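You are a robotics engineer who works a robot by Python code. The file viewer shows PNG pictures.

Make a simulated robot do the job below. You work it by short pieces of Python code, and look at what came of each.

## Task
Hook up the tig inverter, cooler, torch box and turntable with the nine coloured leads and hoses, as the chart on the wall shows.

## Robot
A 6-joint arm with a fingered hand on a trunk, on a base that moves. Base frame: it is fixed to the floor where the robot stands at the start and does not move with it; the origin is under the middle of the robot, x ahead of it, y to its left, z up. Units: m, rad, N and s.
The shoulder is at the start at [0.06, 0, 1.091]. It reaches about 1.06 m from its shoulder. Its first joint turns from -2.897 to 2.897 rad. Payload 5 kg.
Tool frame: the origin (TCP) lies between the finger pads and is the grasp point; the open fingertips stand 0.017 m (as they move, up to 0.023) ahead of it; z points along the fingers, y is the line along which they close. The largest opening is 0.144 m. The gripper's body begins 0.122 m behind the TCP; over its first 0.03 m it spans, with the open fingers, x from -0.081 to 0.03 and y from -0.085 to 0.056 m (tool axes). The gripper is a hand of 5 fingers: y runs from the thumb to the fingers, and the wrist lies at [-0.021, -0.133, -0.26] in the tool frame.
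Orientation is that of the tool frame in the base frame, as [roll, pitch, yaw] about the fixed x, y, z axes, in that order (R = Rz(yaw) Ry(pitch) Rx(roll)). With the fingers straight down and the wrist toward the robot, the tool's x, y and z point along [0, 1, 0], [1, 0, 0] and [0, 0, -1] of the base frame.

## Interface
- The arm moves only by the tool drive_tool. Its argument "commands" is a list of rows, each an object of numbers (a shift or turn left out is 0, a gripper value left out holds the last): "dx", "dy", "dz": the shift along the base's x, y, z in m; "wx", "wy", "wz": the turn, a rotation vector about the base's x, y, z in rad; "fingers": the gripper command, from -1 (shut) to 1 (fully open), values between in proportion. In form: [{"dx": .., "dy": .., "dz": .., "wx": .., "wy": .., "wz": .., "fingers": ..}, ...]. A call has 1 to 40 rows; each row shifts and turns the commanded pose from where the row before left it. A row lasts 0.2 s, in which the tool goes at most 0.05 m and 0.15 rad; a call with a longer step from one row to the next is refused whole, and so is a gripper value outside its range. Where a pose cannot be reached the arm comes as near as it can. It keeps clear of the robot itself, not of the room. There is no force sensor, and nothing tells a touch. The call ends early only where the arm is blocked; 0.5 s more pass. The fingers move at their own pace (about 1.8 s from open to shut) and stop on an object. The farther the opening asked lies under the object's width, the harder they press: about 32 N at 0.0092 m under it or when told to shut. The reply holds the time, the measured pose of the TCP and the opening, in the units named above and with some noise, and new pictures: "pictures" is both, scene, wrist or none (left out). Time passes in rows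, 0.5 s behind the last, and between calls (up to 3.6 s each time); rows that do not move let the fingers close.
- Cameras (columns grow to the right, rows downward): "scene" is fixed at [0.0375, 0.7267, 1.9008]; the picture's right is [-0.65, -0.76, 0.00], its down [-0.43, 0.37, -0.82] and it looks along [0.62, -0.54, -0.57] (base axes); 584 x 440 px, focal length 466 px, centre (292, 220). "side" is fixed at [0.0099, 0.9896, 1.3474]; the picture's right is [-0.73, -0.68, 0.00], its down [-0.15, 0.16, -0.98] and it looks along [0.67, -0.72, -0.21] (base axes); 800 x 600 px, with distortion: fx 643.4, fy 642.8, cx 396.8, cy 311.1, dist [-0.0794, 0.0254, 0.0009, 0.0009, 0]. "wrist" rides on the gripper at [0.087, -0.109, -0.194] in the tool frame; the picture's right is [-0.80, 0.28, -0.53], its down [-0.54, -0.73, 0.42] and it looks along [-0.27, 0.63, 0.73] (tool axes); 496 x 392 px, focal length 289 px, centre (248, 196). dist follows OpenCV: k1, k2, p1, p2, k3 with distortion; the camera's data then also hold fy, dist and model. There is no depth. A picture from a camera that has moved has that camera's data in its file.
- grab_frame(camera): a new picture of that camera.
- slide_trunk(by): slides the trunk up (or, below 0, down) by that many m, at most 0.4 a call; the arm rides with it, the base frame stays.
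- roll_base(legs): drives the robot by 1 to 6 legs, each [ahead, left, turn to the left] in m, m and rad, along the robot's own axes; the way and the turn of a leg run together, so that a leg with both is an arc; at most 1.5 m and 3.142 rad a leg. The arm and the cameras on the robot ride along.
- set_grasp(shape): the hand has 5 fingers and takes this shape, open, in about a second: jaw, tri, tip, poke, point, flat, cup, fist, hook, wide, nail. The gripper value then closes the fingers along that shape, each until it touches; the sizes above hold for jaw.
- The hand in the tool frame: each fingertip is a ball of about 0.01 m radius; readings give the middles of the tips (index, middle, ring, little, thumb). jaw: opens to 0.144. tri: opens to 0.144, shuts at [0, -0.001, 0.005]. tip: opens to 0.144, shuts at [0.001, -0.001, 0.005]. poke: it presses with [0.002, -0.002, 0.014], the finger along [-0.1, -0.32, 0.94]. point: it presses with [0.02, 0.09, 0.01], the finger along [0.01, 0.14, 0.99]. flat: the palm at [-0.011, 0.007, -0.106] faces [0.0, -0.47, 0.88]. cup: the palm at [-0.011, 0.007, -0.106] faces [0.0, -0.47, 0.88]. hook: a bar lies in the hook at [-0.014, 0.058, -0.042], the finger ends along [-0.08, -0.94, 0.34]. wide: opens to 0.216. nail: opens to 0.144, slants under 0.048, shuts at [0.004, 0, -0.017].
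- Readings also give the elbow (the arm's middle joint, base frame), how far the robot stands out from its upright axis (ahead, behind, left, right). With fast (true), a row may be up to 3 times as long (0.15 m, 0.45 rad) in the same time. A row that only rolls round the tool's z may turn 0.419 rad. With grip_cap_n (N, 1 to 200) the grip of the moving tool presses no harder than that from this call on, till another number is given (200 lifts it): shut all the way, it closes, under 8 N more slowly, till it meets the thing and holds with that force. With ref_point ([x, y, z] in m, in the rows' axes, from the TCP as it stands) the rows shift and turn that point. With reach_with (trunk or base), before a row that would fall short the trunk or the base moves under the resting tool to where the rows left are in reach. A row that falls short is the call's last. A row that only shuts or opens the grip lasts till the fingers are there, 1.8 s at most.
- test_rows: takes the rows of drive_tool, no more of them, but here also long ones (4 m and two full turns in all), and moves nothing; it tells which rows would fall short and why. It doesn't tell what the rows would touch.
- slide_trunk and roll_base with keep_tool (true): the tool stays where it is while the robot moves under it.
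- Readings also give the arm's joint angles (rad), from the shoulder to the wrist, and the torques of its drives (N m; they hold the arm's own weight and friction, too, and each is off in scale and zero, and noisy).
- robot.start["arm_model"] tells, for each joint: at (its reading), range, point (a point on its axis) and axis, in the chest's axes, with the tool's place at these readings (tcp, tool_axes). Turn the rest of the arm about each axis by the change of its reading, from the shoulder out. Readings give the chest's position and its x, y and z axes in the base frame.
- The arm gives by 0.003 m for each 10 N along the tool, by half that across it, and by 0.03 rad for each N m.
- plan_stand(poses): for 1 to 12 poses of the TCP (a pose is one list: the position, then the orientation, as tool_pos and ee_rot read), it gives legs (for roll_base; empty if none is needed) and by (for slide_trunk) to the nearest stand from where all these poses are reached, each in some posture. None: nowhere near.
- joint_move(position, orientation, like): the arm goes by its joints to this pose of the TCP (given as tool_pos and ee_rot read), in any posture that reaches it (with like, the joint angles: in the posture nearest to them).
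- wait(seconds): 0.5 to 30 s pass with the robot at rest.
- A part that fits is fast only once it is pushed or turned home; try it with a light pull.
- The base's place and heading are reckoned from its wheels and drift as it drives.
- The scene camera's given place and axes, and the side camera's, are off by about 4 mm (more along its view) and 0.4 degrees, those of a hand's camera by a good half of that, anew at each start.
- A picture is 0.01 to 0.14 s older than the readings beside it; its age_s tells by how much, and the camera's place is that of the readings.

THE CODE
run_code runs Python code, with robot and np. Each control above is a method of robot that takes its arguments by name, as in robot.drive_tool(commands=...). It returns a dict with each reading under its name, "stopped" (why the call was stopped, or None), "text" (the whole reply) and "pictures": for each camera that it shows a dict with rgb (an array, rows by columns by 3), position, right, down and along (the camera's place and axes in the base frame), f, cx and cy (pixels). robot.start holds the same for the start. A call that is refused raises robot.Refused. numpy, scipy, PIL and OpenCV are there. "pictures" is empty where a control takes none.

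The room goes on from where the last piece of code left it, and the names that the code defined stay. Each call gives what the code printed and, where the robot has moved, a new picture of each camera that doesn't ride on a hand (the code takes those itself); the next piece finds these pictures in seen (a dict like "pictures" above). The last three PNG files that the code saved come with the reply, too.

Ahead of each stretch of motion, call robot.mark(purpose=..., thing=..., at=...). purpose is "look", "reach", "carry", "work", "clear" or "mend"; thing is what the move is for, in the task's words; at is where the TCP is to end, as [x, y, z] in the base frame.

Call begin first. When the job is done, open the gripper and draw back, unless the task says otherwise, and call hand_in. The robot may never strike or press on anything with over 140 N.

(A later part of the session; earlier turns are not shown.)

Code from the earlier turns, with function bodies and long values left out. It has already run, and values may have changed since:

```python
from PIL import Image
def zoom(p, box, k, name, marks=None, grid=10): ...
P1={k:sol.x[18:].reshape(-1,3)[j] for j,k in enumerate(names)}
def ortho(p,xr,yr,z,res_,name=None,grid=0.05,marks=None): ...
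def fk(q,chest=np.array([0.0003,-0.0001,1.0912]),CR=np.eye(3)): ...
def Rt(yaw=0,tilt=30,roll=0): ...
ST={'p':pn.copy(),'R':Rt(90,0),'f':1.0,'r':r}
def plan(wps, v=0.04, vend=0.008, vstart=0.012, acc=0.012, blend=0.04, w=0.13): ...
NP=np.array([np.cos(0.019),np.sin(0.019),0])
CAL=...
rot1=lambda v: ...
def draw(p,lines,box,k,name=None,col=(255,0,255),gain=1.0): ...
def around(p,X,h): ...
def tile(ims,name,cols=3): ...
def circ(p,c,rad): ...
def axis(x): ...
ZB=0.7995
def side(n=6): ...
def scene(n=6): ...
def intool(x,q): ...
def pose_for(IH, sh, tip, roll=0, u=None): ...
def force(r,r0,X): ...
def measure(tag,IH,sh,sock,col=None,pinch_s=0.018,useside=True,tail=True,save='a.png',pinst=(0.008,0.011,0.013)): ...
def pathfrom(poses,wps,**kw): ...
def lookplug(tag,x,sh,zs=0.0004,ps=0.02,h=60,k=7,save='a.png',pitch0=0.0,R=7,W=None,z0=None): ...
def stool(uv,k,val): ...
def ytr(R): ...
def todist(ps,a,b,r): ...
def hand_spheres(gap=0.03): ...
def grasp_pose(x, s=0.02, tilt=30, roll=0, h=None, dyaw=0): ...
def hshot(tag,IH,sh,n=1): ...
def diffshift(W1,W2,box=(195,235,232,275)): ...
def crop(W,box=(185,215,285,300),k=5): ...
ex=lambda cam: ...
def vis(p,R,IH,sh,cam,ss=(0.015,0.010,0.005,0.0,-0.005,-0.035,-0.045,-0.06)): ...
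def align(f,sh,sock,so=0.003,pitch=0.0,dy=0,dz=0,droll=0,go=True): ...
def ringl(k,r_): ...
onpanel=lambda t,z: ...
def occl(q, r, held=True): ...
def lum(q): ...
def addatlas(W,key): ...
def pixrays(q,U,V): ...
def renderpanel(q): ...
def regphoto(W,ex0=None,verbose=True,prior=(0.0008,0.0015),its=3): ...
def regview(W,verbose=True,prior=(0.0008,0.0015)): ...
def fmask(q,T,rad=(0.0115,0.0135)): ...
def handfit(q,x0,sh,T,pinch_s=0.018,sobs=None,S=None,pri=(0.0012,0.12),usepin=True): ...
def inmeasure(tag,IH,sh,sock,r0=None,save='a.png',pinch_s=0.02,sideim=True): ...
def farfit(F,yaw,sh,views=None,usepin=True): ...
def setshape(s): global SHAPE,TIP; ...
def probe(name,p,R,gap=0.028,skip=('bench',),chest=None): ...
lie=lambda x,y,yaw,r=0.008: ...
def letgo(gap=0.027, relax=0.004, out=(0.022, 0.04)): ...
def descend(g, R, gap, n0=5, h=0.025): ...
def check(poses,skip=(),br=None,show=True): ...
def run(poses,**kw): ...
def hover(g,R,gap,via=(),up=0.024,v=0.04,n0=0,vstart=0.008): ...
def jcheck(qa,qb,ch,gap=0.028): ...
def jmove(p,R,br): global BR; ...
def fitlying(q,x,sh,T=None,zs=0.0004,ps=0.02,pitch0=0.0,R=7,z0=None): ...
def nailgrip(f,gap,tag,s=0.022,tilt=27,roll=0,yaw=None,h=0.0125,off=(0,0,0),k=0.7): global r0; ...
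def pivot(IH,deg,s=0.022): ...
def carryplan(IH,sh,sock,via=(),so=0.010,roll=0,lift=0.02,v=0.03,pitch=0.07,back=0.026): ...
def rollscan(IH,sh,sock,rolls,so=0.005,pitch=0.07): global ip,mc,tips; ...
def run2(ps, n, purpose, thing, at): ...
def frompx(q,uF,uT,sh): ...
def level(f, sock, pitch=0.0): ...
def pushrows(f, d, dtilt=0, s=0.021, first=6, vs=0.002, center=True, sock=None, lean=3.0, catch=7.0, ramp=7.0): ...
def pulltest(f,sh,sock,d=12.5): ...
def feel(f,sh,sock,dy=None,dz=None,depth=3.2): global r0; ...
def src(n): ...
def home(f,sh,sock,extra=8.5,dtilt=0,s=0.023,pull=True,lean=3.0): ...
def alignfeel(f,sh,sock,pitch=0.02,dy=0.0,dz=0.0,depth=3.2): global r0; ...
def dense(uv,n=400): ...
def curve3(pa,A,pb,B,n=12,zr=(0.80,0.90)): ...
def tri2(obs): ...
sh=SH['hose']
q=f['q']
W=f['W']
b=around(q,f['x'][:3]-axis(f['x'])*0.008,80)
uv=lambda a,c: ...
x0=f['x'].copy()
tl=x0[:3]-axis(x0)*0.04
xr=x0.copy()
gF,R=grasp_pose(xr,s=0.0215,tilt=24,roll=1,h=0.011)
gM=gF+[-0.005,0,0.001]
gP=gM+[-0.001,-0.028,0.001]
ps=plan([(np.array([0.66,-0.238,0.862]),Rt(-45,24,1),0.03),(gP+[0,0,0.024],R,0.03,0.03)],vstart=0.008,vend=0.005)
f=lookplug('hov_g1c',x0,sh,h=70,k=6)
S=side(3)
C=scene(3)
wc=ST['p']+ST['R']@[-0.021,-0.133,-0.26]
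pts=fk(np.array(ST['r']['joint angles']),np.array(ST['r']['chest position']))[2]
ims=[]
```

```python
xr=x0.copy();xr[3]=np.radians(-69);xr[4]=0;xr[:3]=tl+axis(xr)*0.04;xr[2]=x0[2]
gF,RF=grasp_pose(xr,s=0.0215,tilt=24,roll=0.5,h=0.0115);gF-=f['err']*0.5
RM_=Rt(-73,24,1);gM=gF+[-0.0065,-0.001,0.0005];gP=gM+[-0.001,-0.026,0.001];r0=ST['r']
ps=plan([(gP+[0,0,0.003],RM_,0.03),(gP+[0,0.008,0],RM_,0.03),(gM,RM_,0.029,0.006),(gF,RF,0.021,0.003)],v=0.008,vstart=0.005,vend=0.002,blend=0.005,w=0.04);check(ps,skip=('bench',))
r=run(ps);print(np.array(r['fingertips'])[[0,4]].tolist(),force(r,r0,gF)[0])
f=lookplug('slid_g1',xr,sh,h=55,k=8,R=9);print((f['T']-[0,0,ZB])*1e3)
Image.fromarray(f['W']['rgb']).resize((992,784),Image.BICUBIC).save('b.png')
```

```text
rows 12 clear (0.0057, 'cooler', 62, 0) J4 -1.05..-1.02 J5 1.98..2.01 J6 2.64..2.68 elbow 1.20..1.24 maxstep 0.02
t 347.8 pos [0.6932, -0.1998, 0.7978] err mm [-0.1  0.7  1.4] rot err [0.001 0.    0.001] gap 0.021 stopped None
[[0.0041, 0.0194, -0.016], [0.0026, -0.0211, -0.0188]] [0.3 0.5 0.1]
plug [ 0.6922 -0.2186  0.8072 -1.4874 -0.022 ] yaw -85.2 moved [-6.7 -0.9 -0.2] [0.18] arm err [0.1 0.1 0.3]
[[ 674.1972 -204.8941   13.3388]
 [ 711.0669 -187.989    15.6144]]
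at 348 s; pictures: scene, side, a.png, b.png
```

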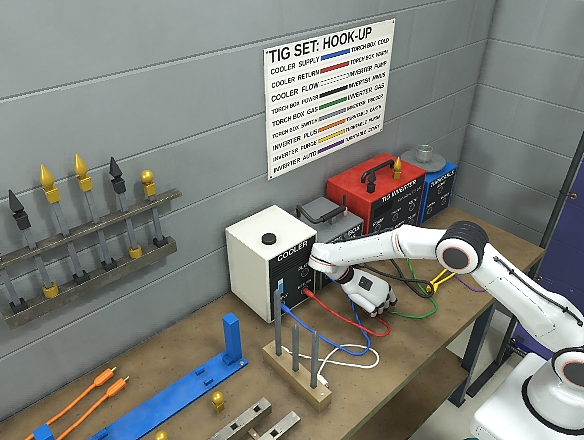

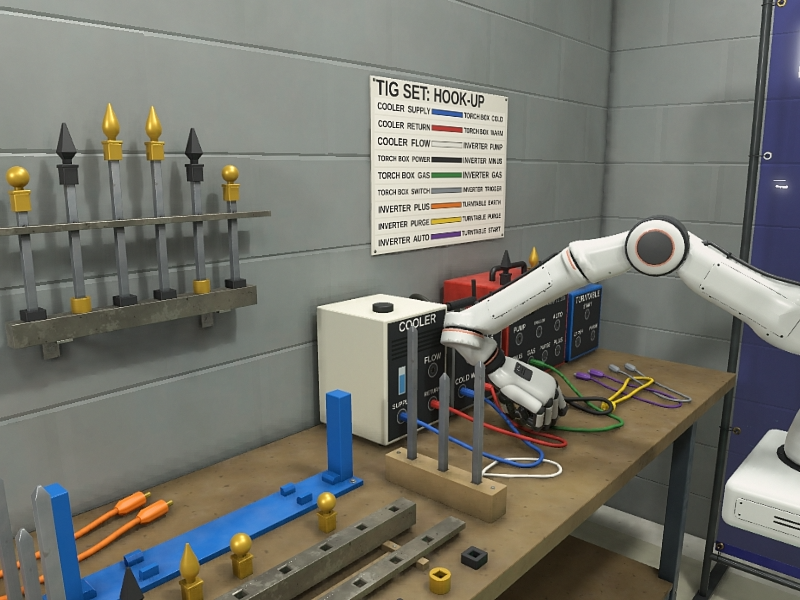

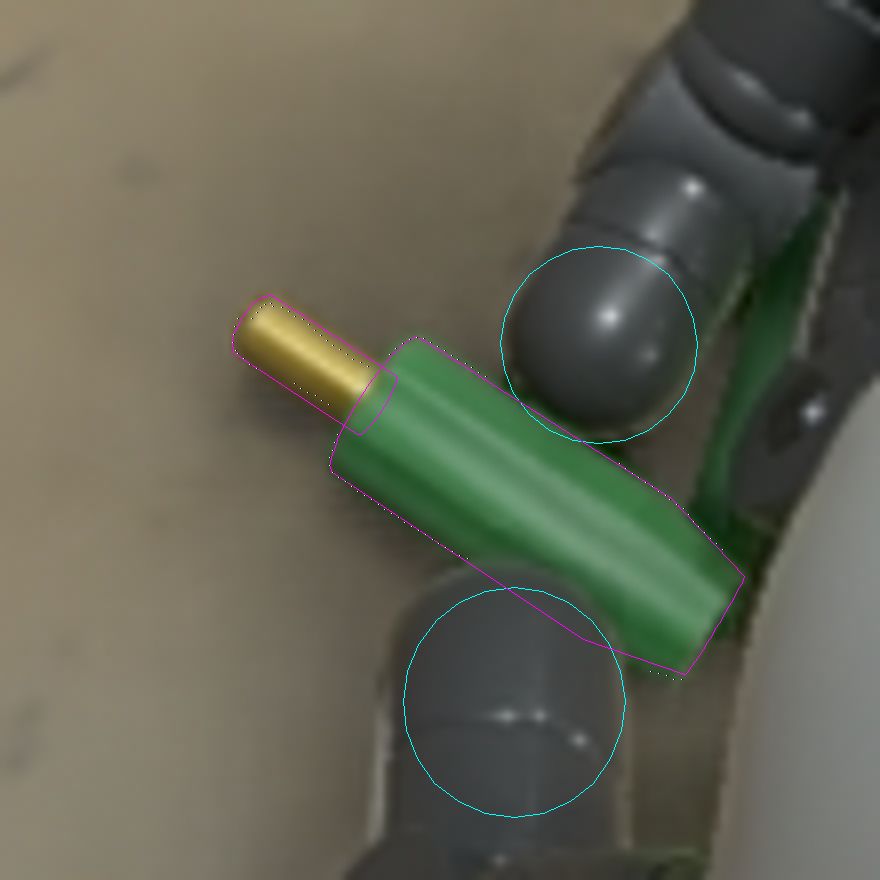

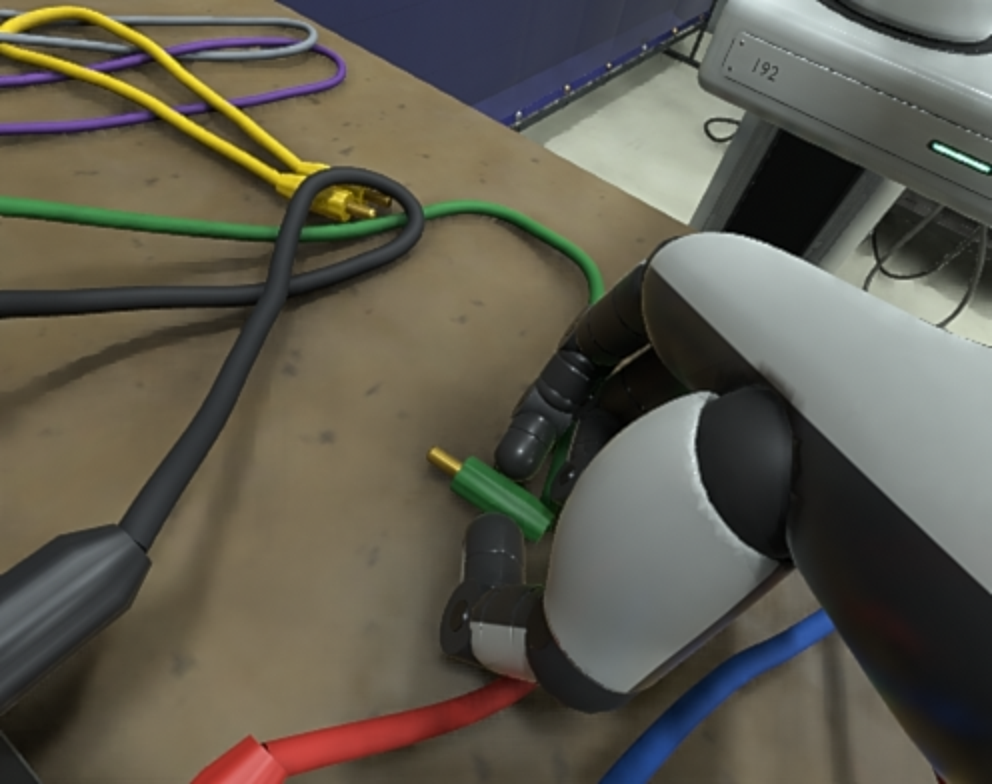

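```python
x1=f['x'].copy();tl=x1[:3]-axis(x1)*0.04;p0=ST['p'].copy();R0=ST['R'].copy()
dR=rot1([0,0,np.radians(24)]);pa=tl+dR@(p0+axis(x1)*0.002-tl)+[0,0,-0.0015];Ra=dR@R0
xr=x1.copy();xr[3]=np.radians(-63);xr[4]=0;xr[:3]=tl+axis(xr)*0.04;xr[2]=x0[2]
gF,RF=grasp_pose(xr,s=0.0215,tilt=24,roll=0,h=0.0105,dyaw=-3)
ps=plan([(pa,Ra,0.0195)],v=0.008,vstart=0.004,vend=0.003,w=0.09)
ps=pathfrom(ps,[(gF,RF,0.021)],v=0.008,vstart=0.004,vend=0.003,w=0.09);check(ps,skip=('bench',))
r=run(ps);print(np.array(r['fingertips'])[[0,4]].tolist(),force(r,r0,gF)[0])
f=lookplug('turn_g1',xr,sh,h=55,k=8,R=9);T=f['T'];print((T-[0,0,ZB])*1e3,'along',((T-f['x'][:3])@axis(f['x'])*1e3).round(1))
Image.fromarray(f['W']['rgb']).resize((992,784),Image.BICUBIC).save('b.png')
```

```text
rows 10 clear (0.0097, 'cooler', 62, 9) J4 -1.10..-1.05 J5 1.65..1.98 J6 2.61..2.64 elbow 1.20..1.47 maxstep 0.07
t 350.9 pos [0.701, -0.1999, 0.7957] err mm [ 1.4 -2.  -0.3] rot err [-0.001  0.     0.003] gap 0.0203 stopped None
[[0.004, 0.0211, -0.0158], [0.0036, -0.0211, -0.0163]] [-0.2  0.5 -0.1]
plug [ 0.706  -0.2171  0.8076 -1.2362 -0.0244] yaw -70.8 moved [-1.1 -2.7  0.2] [0.2] arm err [ 1.4 -2.4  0.2]
[[ 680.642  -206.3552   12.8778]
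 [ 718.9471 -188.6365   13.0288]] along [-18.6 -22.8]
at 351 s; pictures: scene, side, a.png, b.png
```

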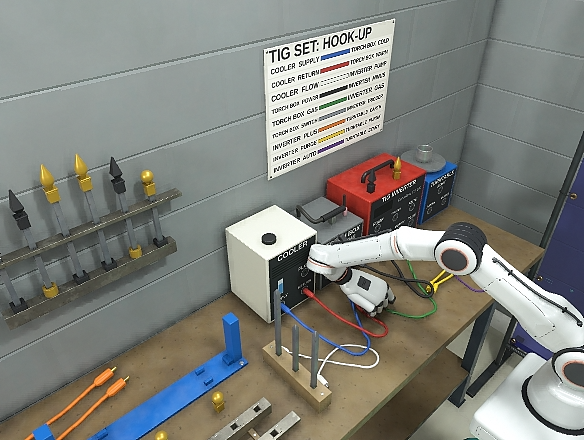

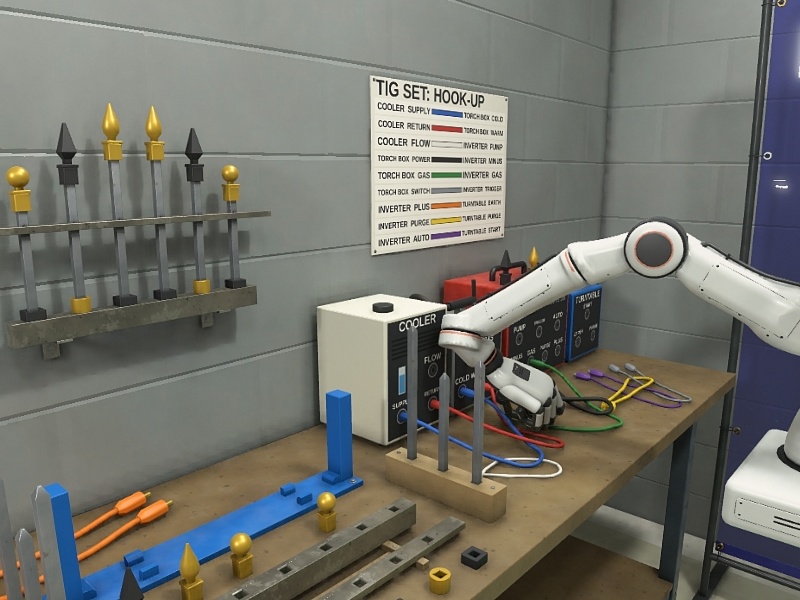

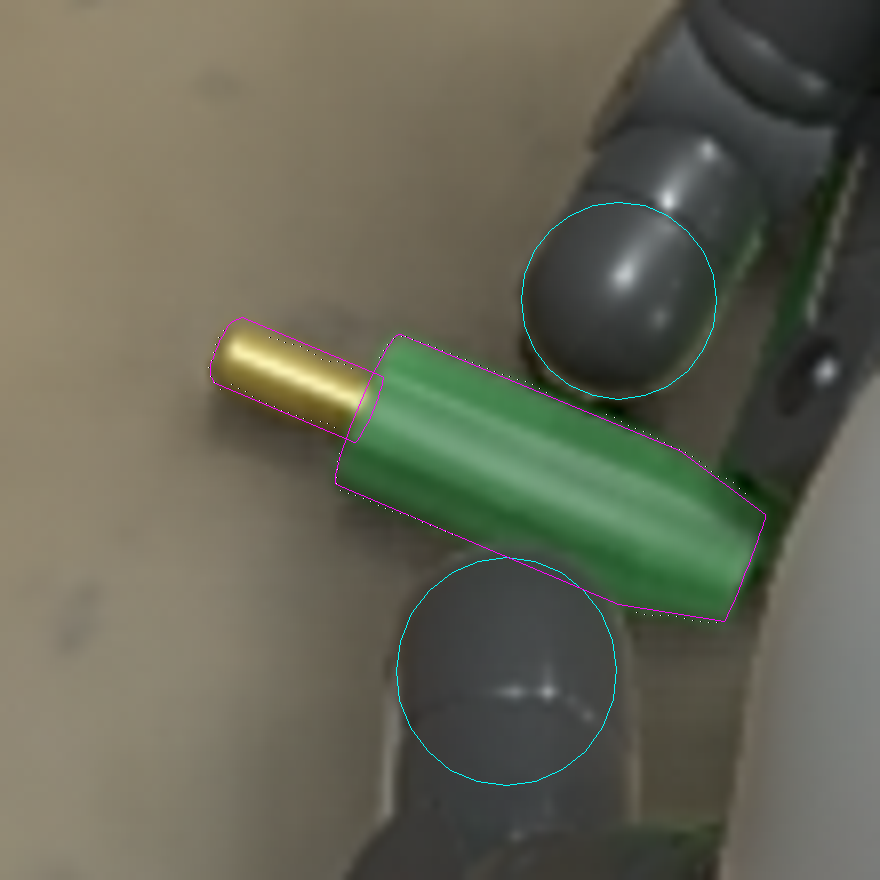

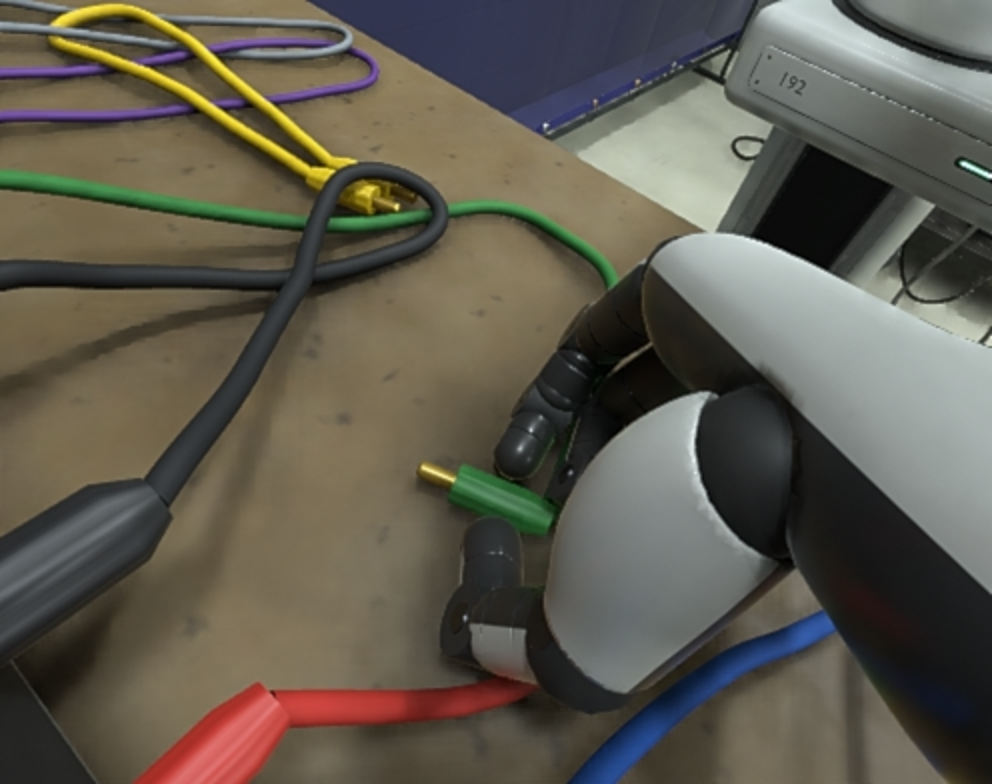

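```python
R=Rt(-68,24,0);g=ST['p']-axis(f['x'])*0.002+[-0.0005,0,-0.0022];r0=ST['r']
r=run([(g,R,ST['f']),(g,R,-1.0)],grip_cap_n=5);print(np.array(r['fingertips'])[[0,4]].tolist(),force(r,r0,g)[0])
f=lookplug('grip_g1c',f['x'],sh,h=45,k=8,zs=0.0007,ps=0.015);T=f['T'];print(((T[:,2]-ZB)*1e3).round(1),'along',((T-f['x'][:3])@axis(f['x'])*1e3).round(1))
IHg=intool(f['x'],f['q']);print(IHg)
IH=pivot(IHg,5);rollscan(IH,sh,'TGAS',(15,22,28,34,40))
```

```text
t 352.2 pos [0.6979, -0.1973, 0.7945] err mm [-0.5 -1.3  0.6] rot err [-0.     0.003  0.001] gap 0.0125 stopped None
[[0.0049, 0.0154, -0.0158], [0.0046, -0.0179, -0.0192]] [1.1 0.1 2.1]
plug [ 0.708  -0.2163  0.8074 -1.1664 -0.011 ] yaw -66.8 moved [ 2.   0.9 -0.2] [0.25] arm err [ 1.4 -1.4  0.2]
[11.1 14. ] along [-22.8 -23.9]
(array([ 0.0242, -0.0004, -0.0038]), array([ 0.9088, -0.0165,  0.417 ]))
15 [ 0.9 23.5 14.9] side [ -2.1  -6.5 -11.1  -9.2  11.   15. ] scene [-4.6 -8.8]
rows 1 clear (0.0093, 'tbox', 0, 0) J4 -0.86..-0.86 J5 0.97..0.97 J6 1.94..1.94 elbow 1.58..1.58 maxstep 0.00
22 [ 1.4 23.6 21.8] side [ 0.4 -2.9 -5.3 -4.9 11.3 15. ] scene [ 0.3 -4.1]
rows 1 clear (0.0091, 'tbox', 0, 0) J4 -0.67..-0.67 J5 0.91..0.91 J6 1.82..1.82 elbow 1.58..1.58 maxstep 0.00
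28 [ 1.9 23.7 27.8] side [ 4.1  1.5 -0.3 -1.5 11.5 15. ] scene [ 1.2 -3.3]
rows 1 clear (0.009, 'tbox', 0, 0) J4 -0.50..-0.50 J5 0.87..0.87 J6 1.70..1.70 elbow 1.58..1.58 maxstep 0.00
34 [ 2.4 23.8 33.7] side [ 8.3  6.1  3.6  1.3 11.8 15. ] scene [ 1.6 -3. ]
rows 1 clear (0.0089, 'tbox', 0, 0) J4 -0.32..-0.32 J5 0.86..0.86 J6 1.56..1.56 elbow 1.58..1.58 maxstep 0.00
40 [ 2.9 24.1 39.7] side [12.8 10.2  6.6  3.3 12.  15. ] scene [ 1.5 -3.1]
rows 1 clear (0.0088, 'tbox', 0, 0) J4 -0.15..-0.15 J5 0.87..0.87 J6 1.41..1.41 elbow 1.57..1.57 maxstep 0.00
at 352 s; pictures: scene, side, a.png
```

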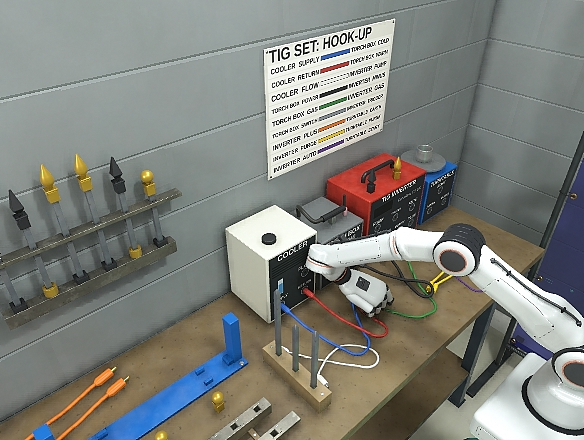

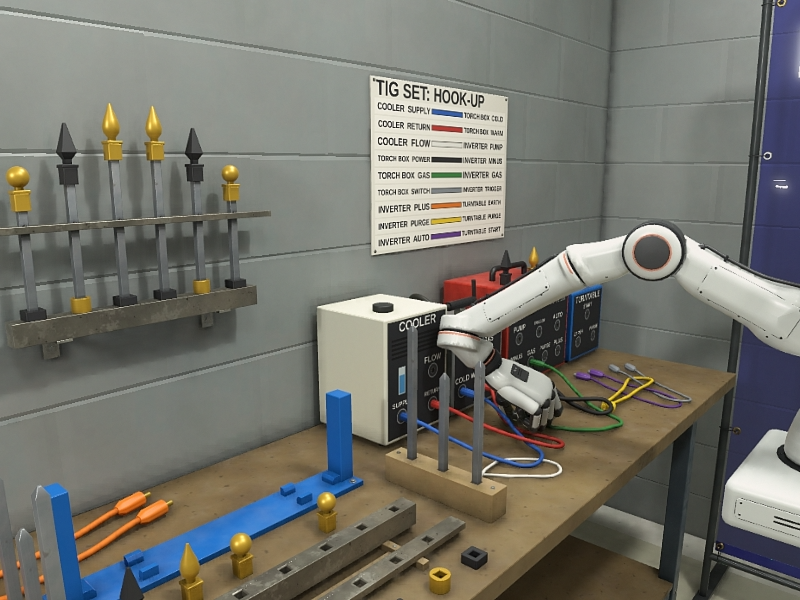

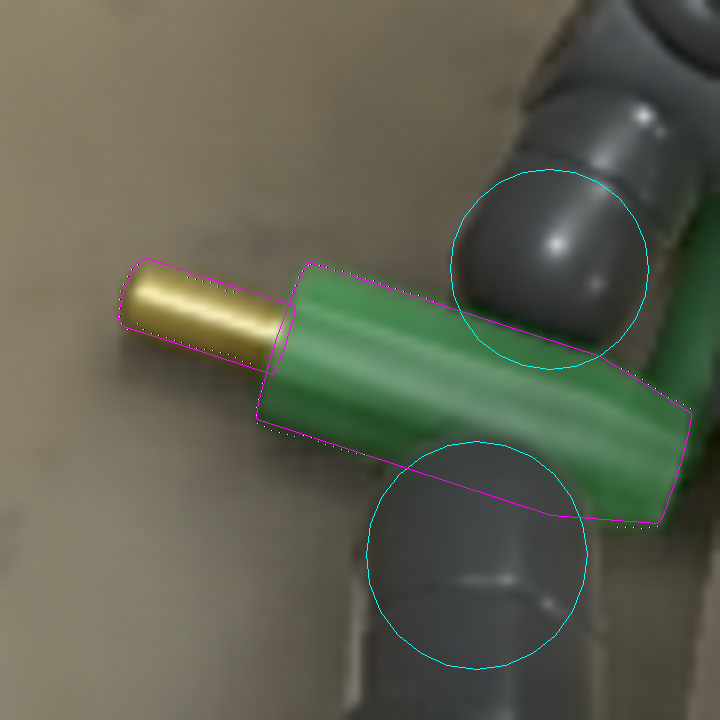

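```python
u=axis(np.r_[0,0,0,CAL['ang'],0.07]);pS,RS=pose_for(IH,sh,P1['TGAS']-NP*0.009,roll=30,u=u)
ps=plan([(ST['p']+[-0.002,-0.006,0.018],Rt(-65,24,0),None,0.008),(np.array([0.70,-0.225,0.865]),Rt(-35,24,8)),(np.array([0.73,-0.23,0.915]),RS),(pS-NP*0.012,RS,None,0.012),(pS,RS,None,0.006)],v=0.028,vend=0.003,vstart=0.005,acc=0.008)
check(ps[2:]+[(pS+NP*0.03,RS,-1)])
robot.mark(purpose='carry',thing='green hose plug to TORCH BOX GAS',at=pS.round(3).tolist())
r=run(ps,grip_cap_n=200)
f=measure('so_TGAS',IH,sh,'TGAS','green',pinch_s=0.023)
```

```text
rows 20 clear (0.007, 'tbox', 0, 19) J4 -1.08..-0.43 J5 0.73..1.95 J6 1.65..2.60 elbow 1.26..1.93 maxstep 0.20
t 357.4 pos [0.796, -0.2277, 0.9185] err mm [-0.7 -2.6 -1. ] rot err [ 0.001 -0.004 -0.002] gap 0.0077 stopped None
reg ['SWITCH'] ex [ 0.5 -0.3 -0.  -0.3 -0.3 -0.2] px 0.0
photo reg n 4600 ex [ 0.3 -0.6  0.9 -0.5 -0.3 -0.6] corr 0.965
wrist only [-9.4 -0.3 -4.7] [-0.8 -1.7] [0.11] 70.1
with side  [-9.  -0.2 -4.8] [-0.8  1.9] [0.13] 68.6 [-0.67, 0.25, 0.3, -0.13, -1.0]
tool tilt 20.4 fingers [[0.0046, 0.0132, -0.0158], [0.0039, -0.016, -0.0172]] arm err [ 0.3 -2.2 -1. ]
at 357 s; pictures: scene, side, a.png
```

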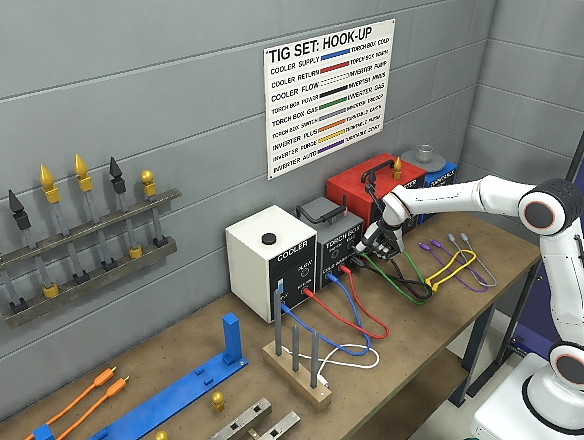

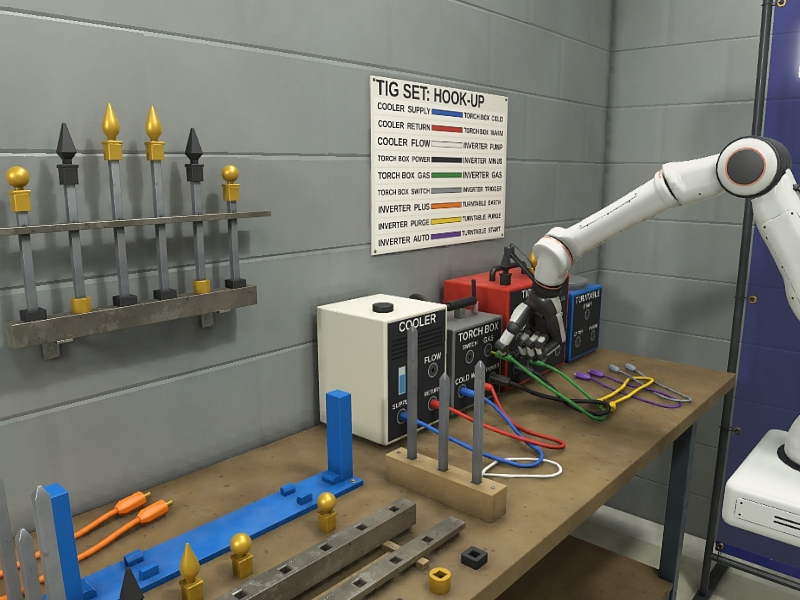

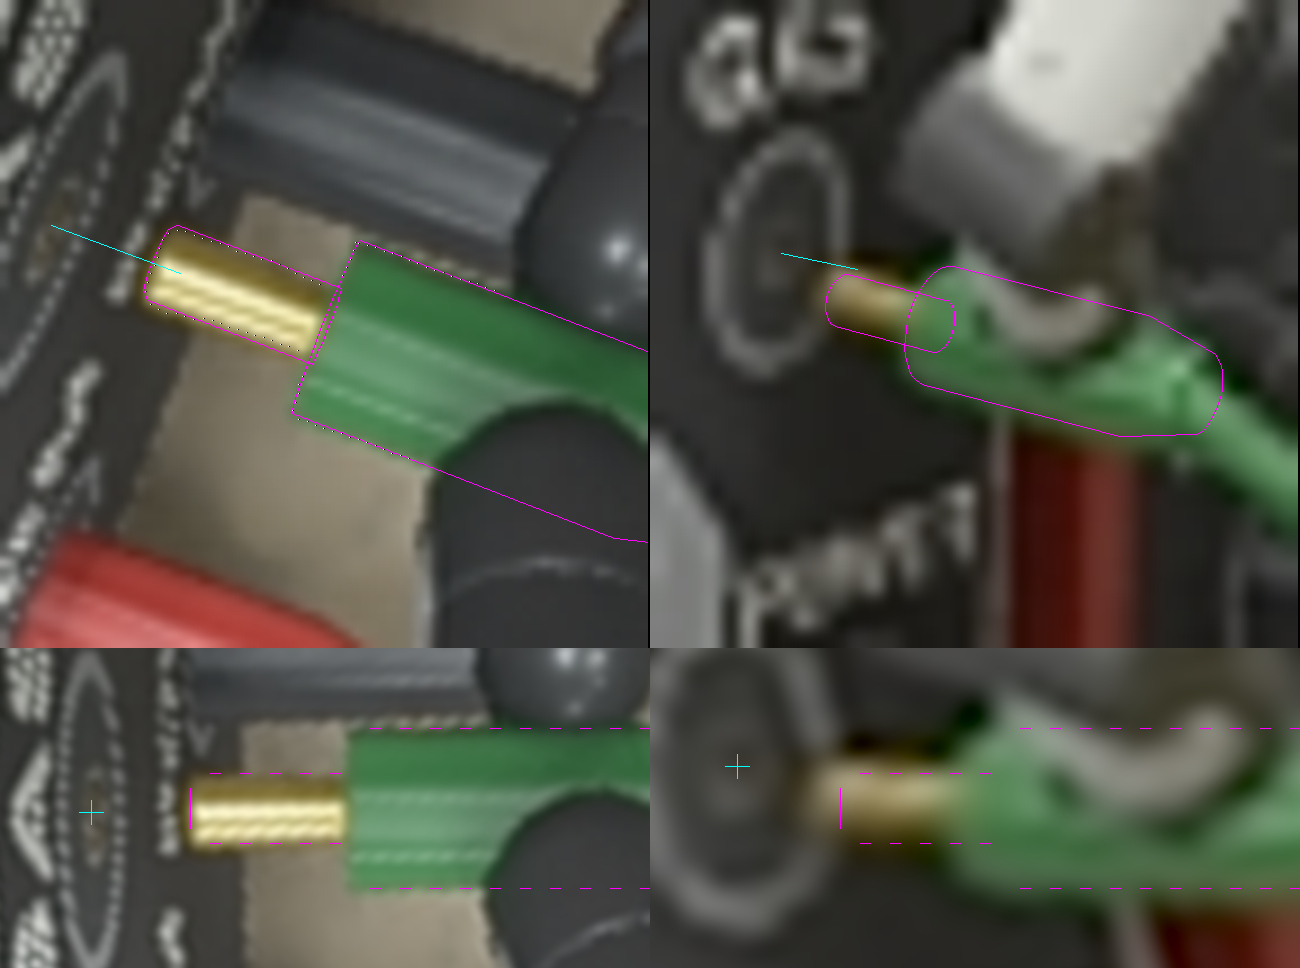

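```python
r=align(f,sh,'TGAS',so=0.0035,pitch=0.03,dz=-0.0003)
f=measure('al_TGAS',f['IH'],sh,'TGAS','green',pinch_s=0.023)
```

```text
rows 4 clear (0.0078, 'tbox', 0, 3) J4 -0.43..-0.43 J5 0.83..0.88 J6 1.62..1.65 elbow 1.57..1.68 maxstep 0.09
t 358.2 pos [0.8013, -0.226, 0.9247] err mm [-0.7 -0.7  0.7] rot err [-0.007  0.002 -0.002] gap 0.0077 stopped None
photo reg n 3196 ex [ 1.   0.1  0.1 -0.3 -0.2  0.2] corr 0.961
wrist only [-3.8  2.   1.2] [0.8 2.4] [0.1] 80.8
with side  [-3.7  2.   2.1] [0.7 4.6] [0.08] 80.4 [0.0, 0.01, -0.07, 0.34, -0.47]
tool tilt 20.3 fingers [[0.0046, 0.0132, -0.0158], [0.0039, -0.016, -0.0172]] arm err [-0.1 -0.6  0. ]
at 358 s; pictures: scene, side, a.png
```

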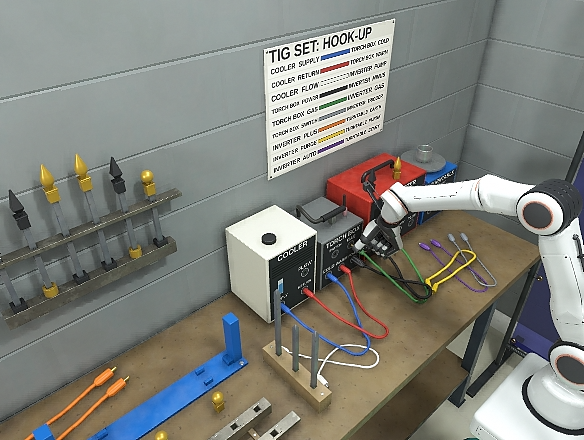

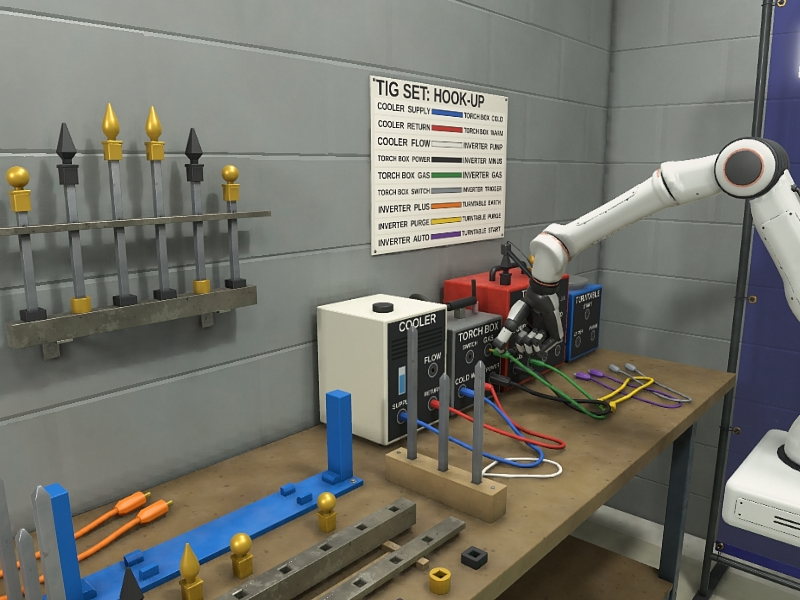

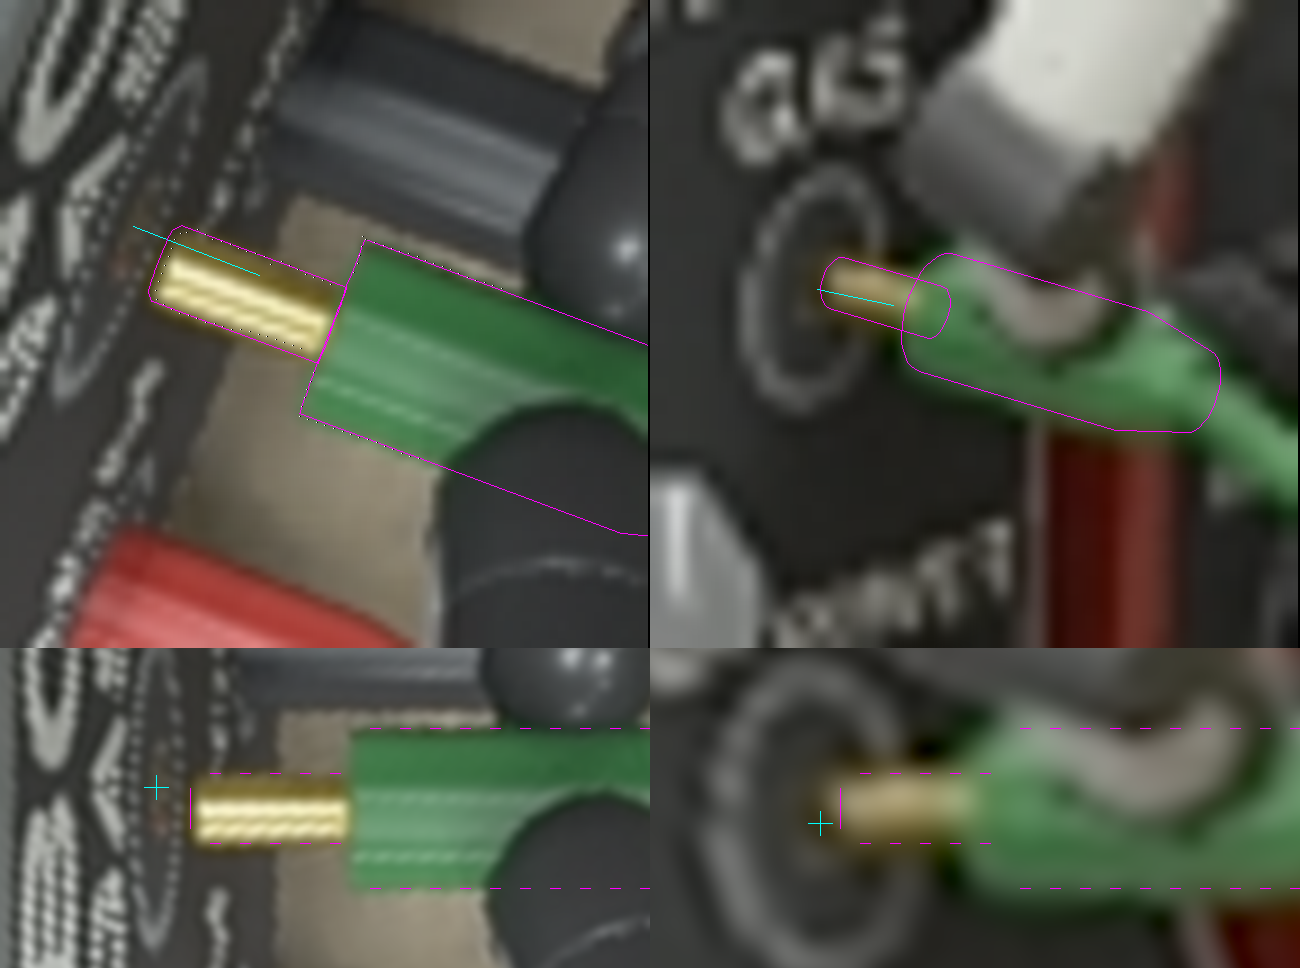

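```python
robot.mark(purpose='work',thing='green hose plug into TORCH BOX GAS',at=(ST['p']+NP*0.022).round(3).tolist())
f=feel(f,sh,'TGAS',dy=-1.9,dz=-1.9)
```

```text
t 359.8 pos [0.8095, -0.227, 0.922] err mm [ 0.6  0.1 -0.1] rot err [-0.004  0.001 -0.002] gap 0.0077 stopped None
photo reg n 2360 ex [ 1.2 -0.9 -0.3 -0.8  0.   1.3] corr 0.952
face-socket [-12.6  -0.2  -0.9] tip [3.3 0.1 0.3] face if no slip [-12.4  -0.4  -0.7] [1.4 4.1] [0.17]
fingers [[0.0046, 0.0132, -0.0158], [0.0039, -0.016, -0.0172]] arm err [ 0.3 -0.8  0.3] force [-0.8  0.3 -0.4]
at 360 s; pictures: scene, side, a.png
```

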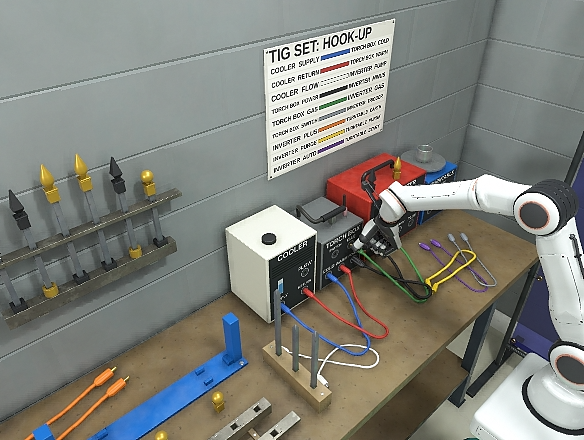

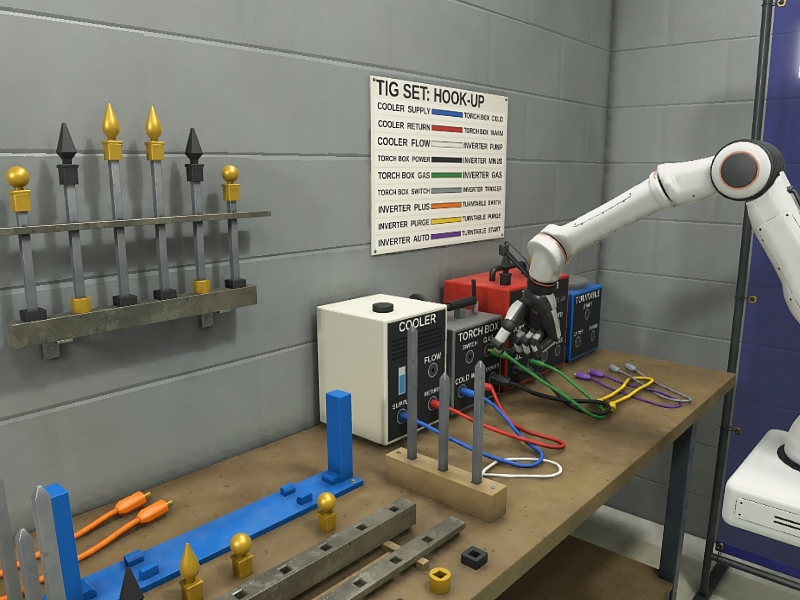

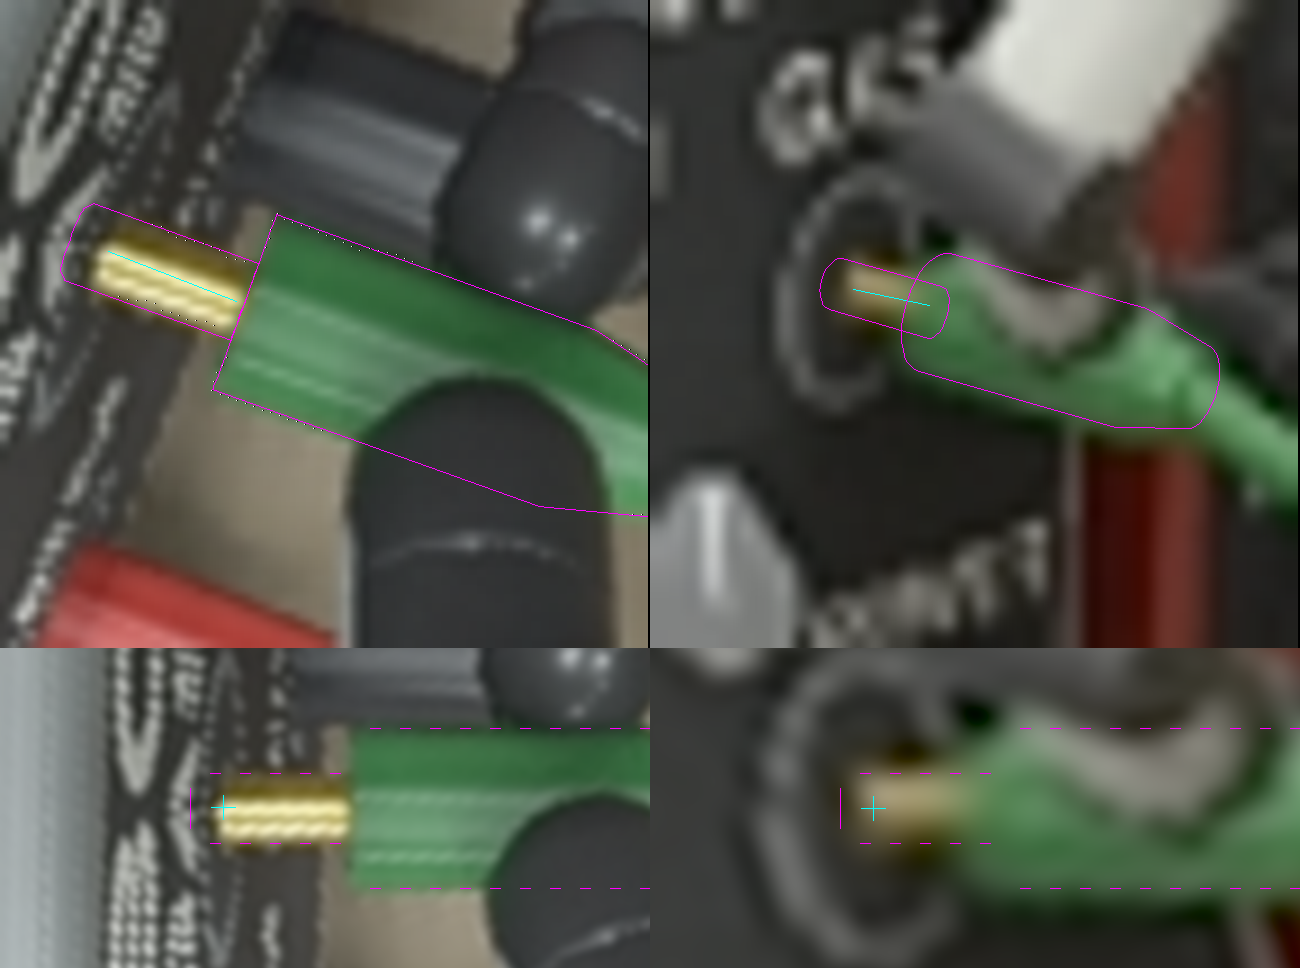

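```python
f=home(level(f,'TGAS',0.045),sh,'TGAS',s=0.023,extra=9)
```

```text
push [21.7  3.3  3.2]
t 362.5 pos [0.8243, -0.2253, 0.9258] err mm [-6.2 -1.8  0.4] rot err [ 0.006  0.009 -0.008] gap 0.0077 stopped None
photo reg n 319 ex [-0.5 -0.6  0.1 -0.9  0.5  0.5] corr 0.788
face-socket [0.2 1.  2.4] tip [16.2  1.5  3. ] face if no slip [2.9 1.6 2.4] [1.8 2.1] [0.1]
fingers [[0.0044, 0.0138, -0.0158], [0.0003, -0.015, -0.0195]] arm err [-5.8 -2.   0.2] force [-17.3  -1.   -1.5]
t 363.3 pos [0.8223, -0.2265, 0.9239] err mm [ 2.  -0.2  0.5] rot err [ 0.     0.    -0.001] gap 0.0068 stopped None
photo reg n 491 ex [ 0.3 -0.6 -0.3 -0.5 -0.1 -0.5] corr 0.851
face-socket [-0.5  0.3  1.9] tip [15.5  0.8  2.4] face if no slip [-1.2 -0.   1.8] [1.8 1.9] [0.13]
fingers [[0.0044, 0.0138, -0.0158], [0.0004, -0.0149, -0.0184]] arm err [ 3.  -0.6  1.4] force [3.1 2.6 0.3]
at 363 s; pictures: scene, side, b.png, a.png
```

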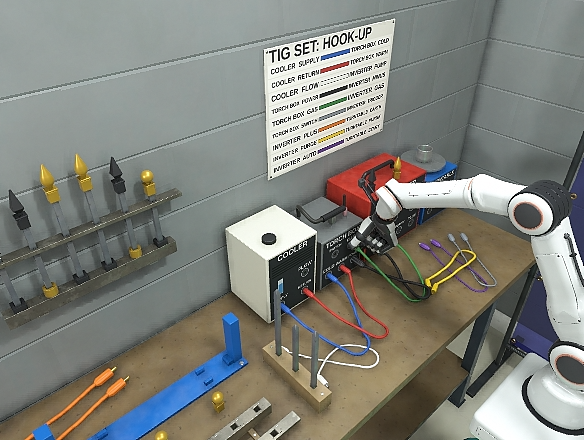

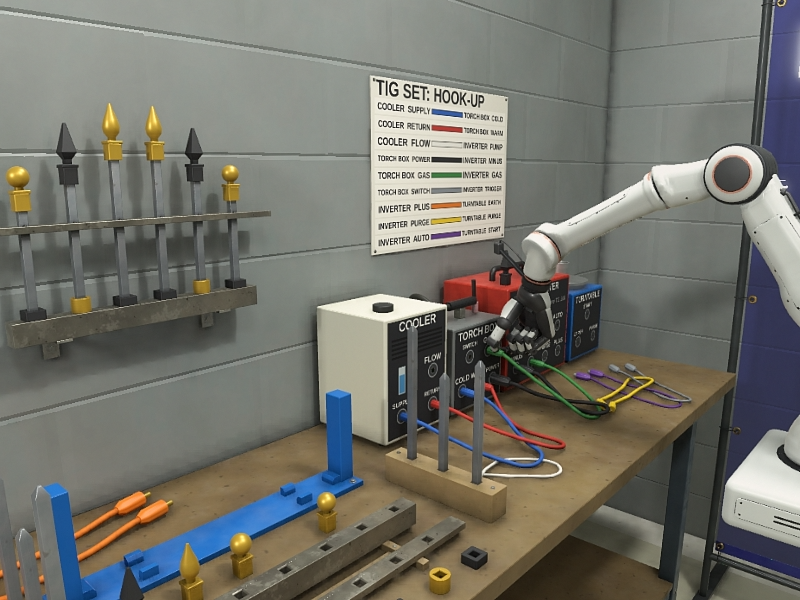

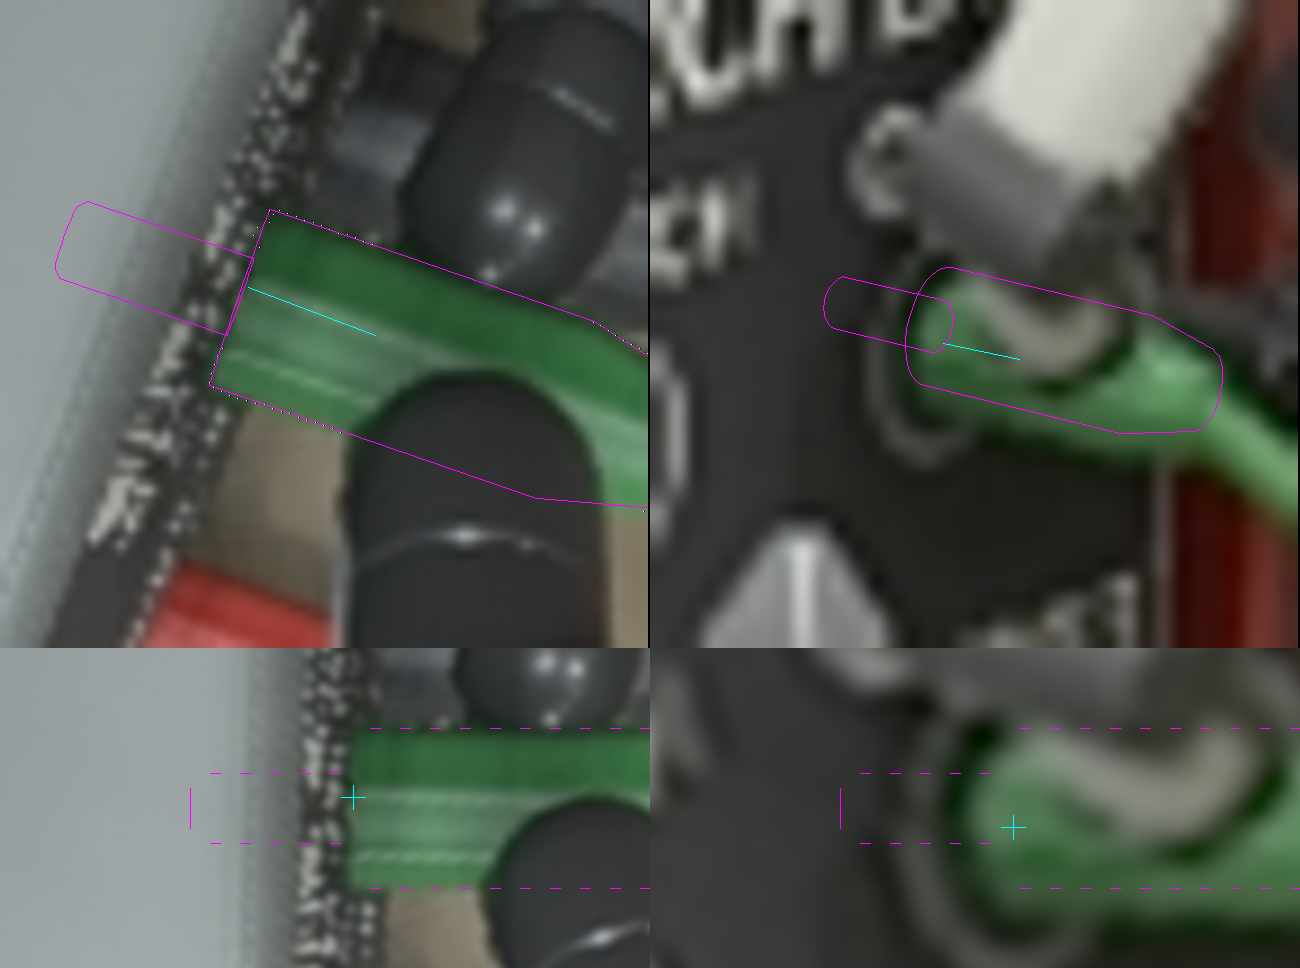

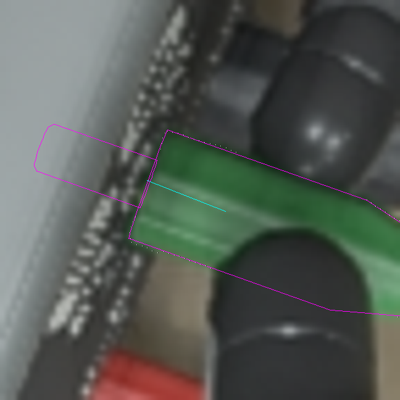

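```python
S=side();C=scene()
ortho(C,(0.43,0.87),(-0.9,-0.25),ZB+0.006,0.0006,'a.png')
ortho(C,(0.43,0.87),(-0.40,0.25),ZB+0.004,0.0006,'b.png')
zoom(S,(540,340,720,440),6,'c.png')
```

```text
at 363 s; pictures: a.png, b.png, c.png
```

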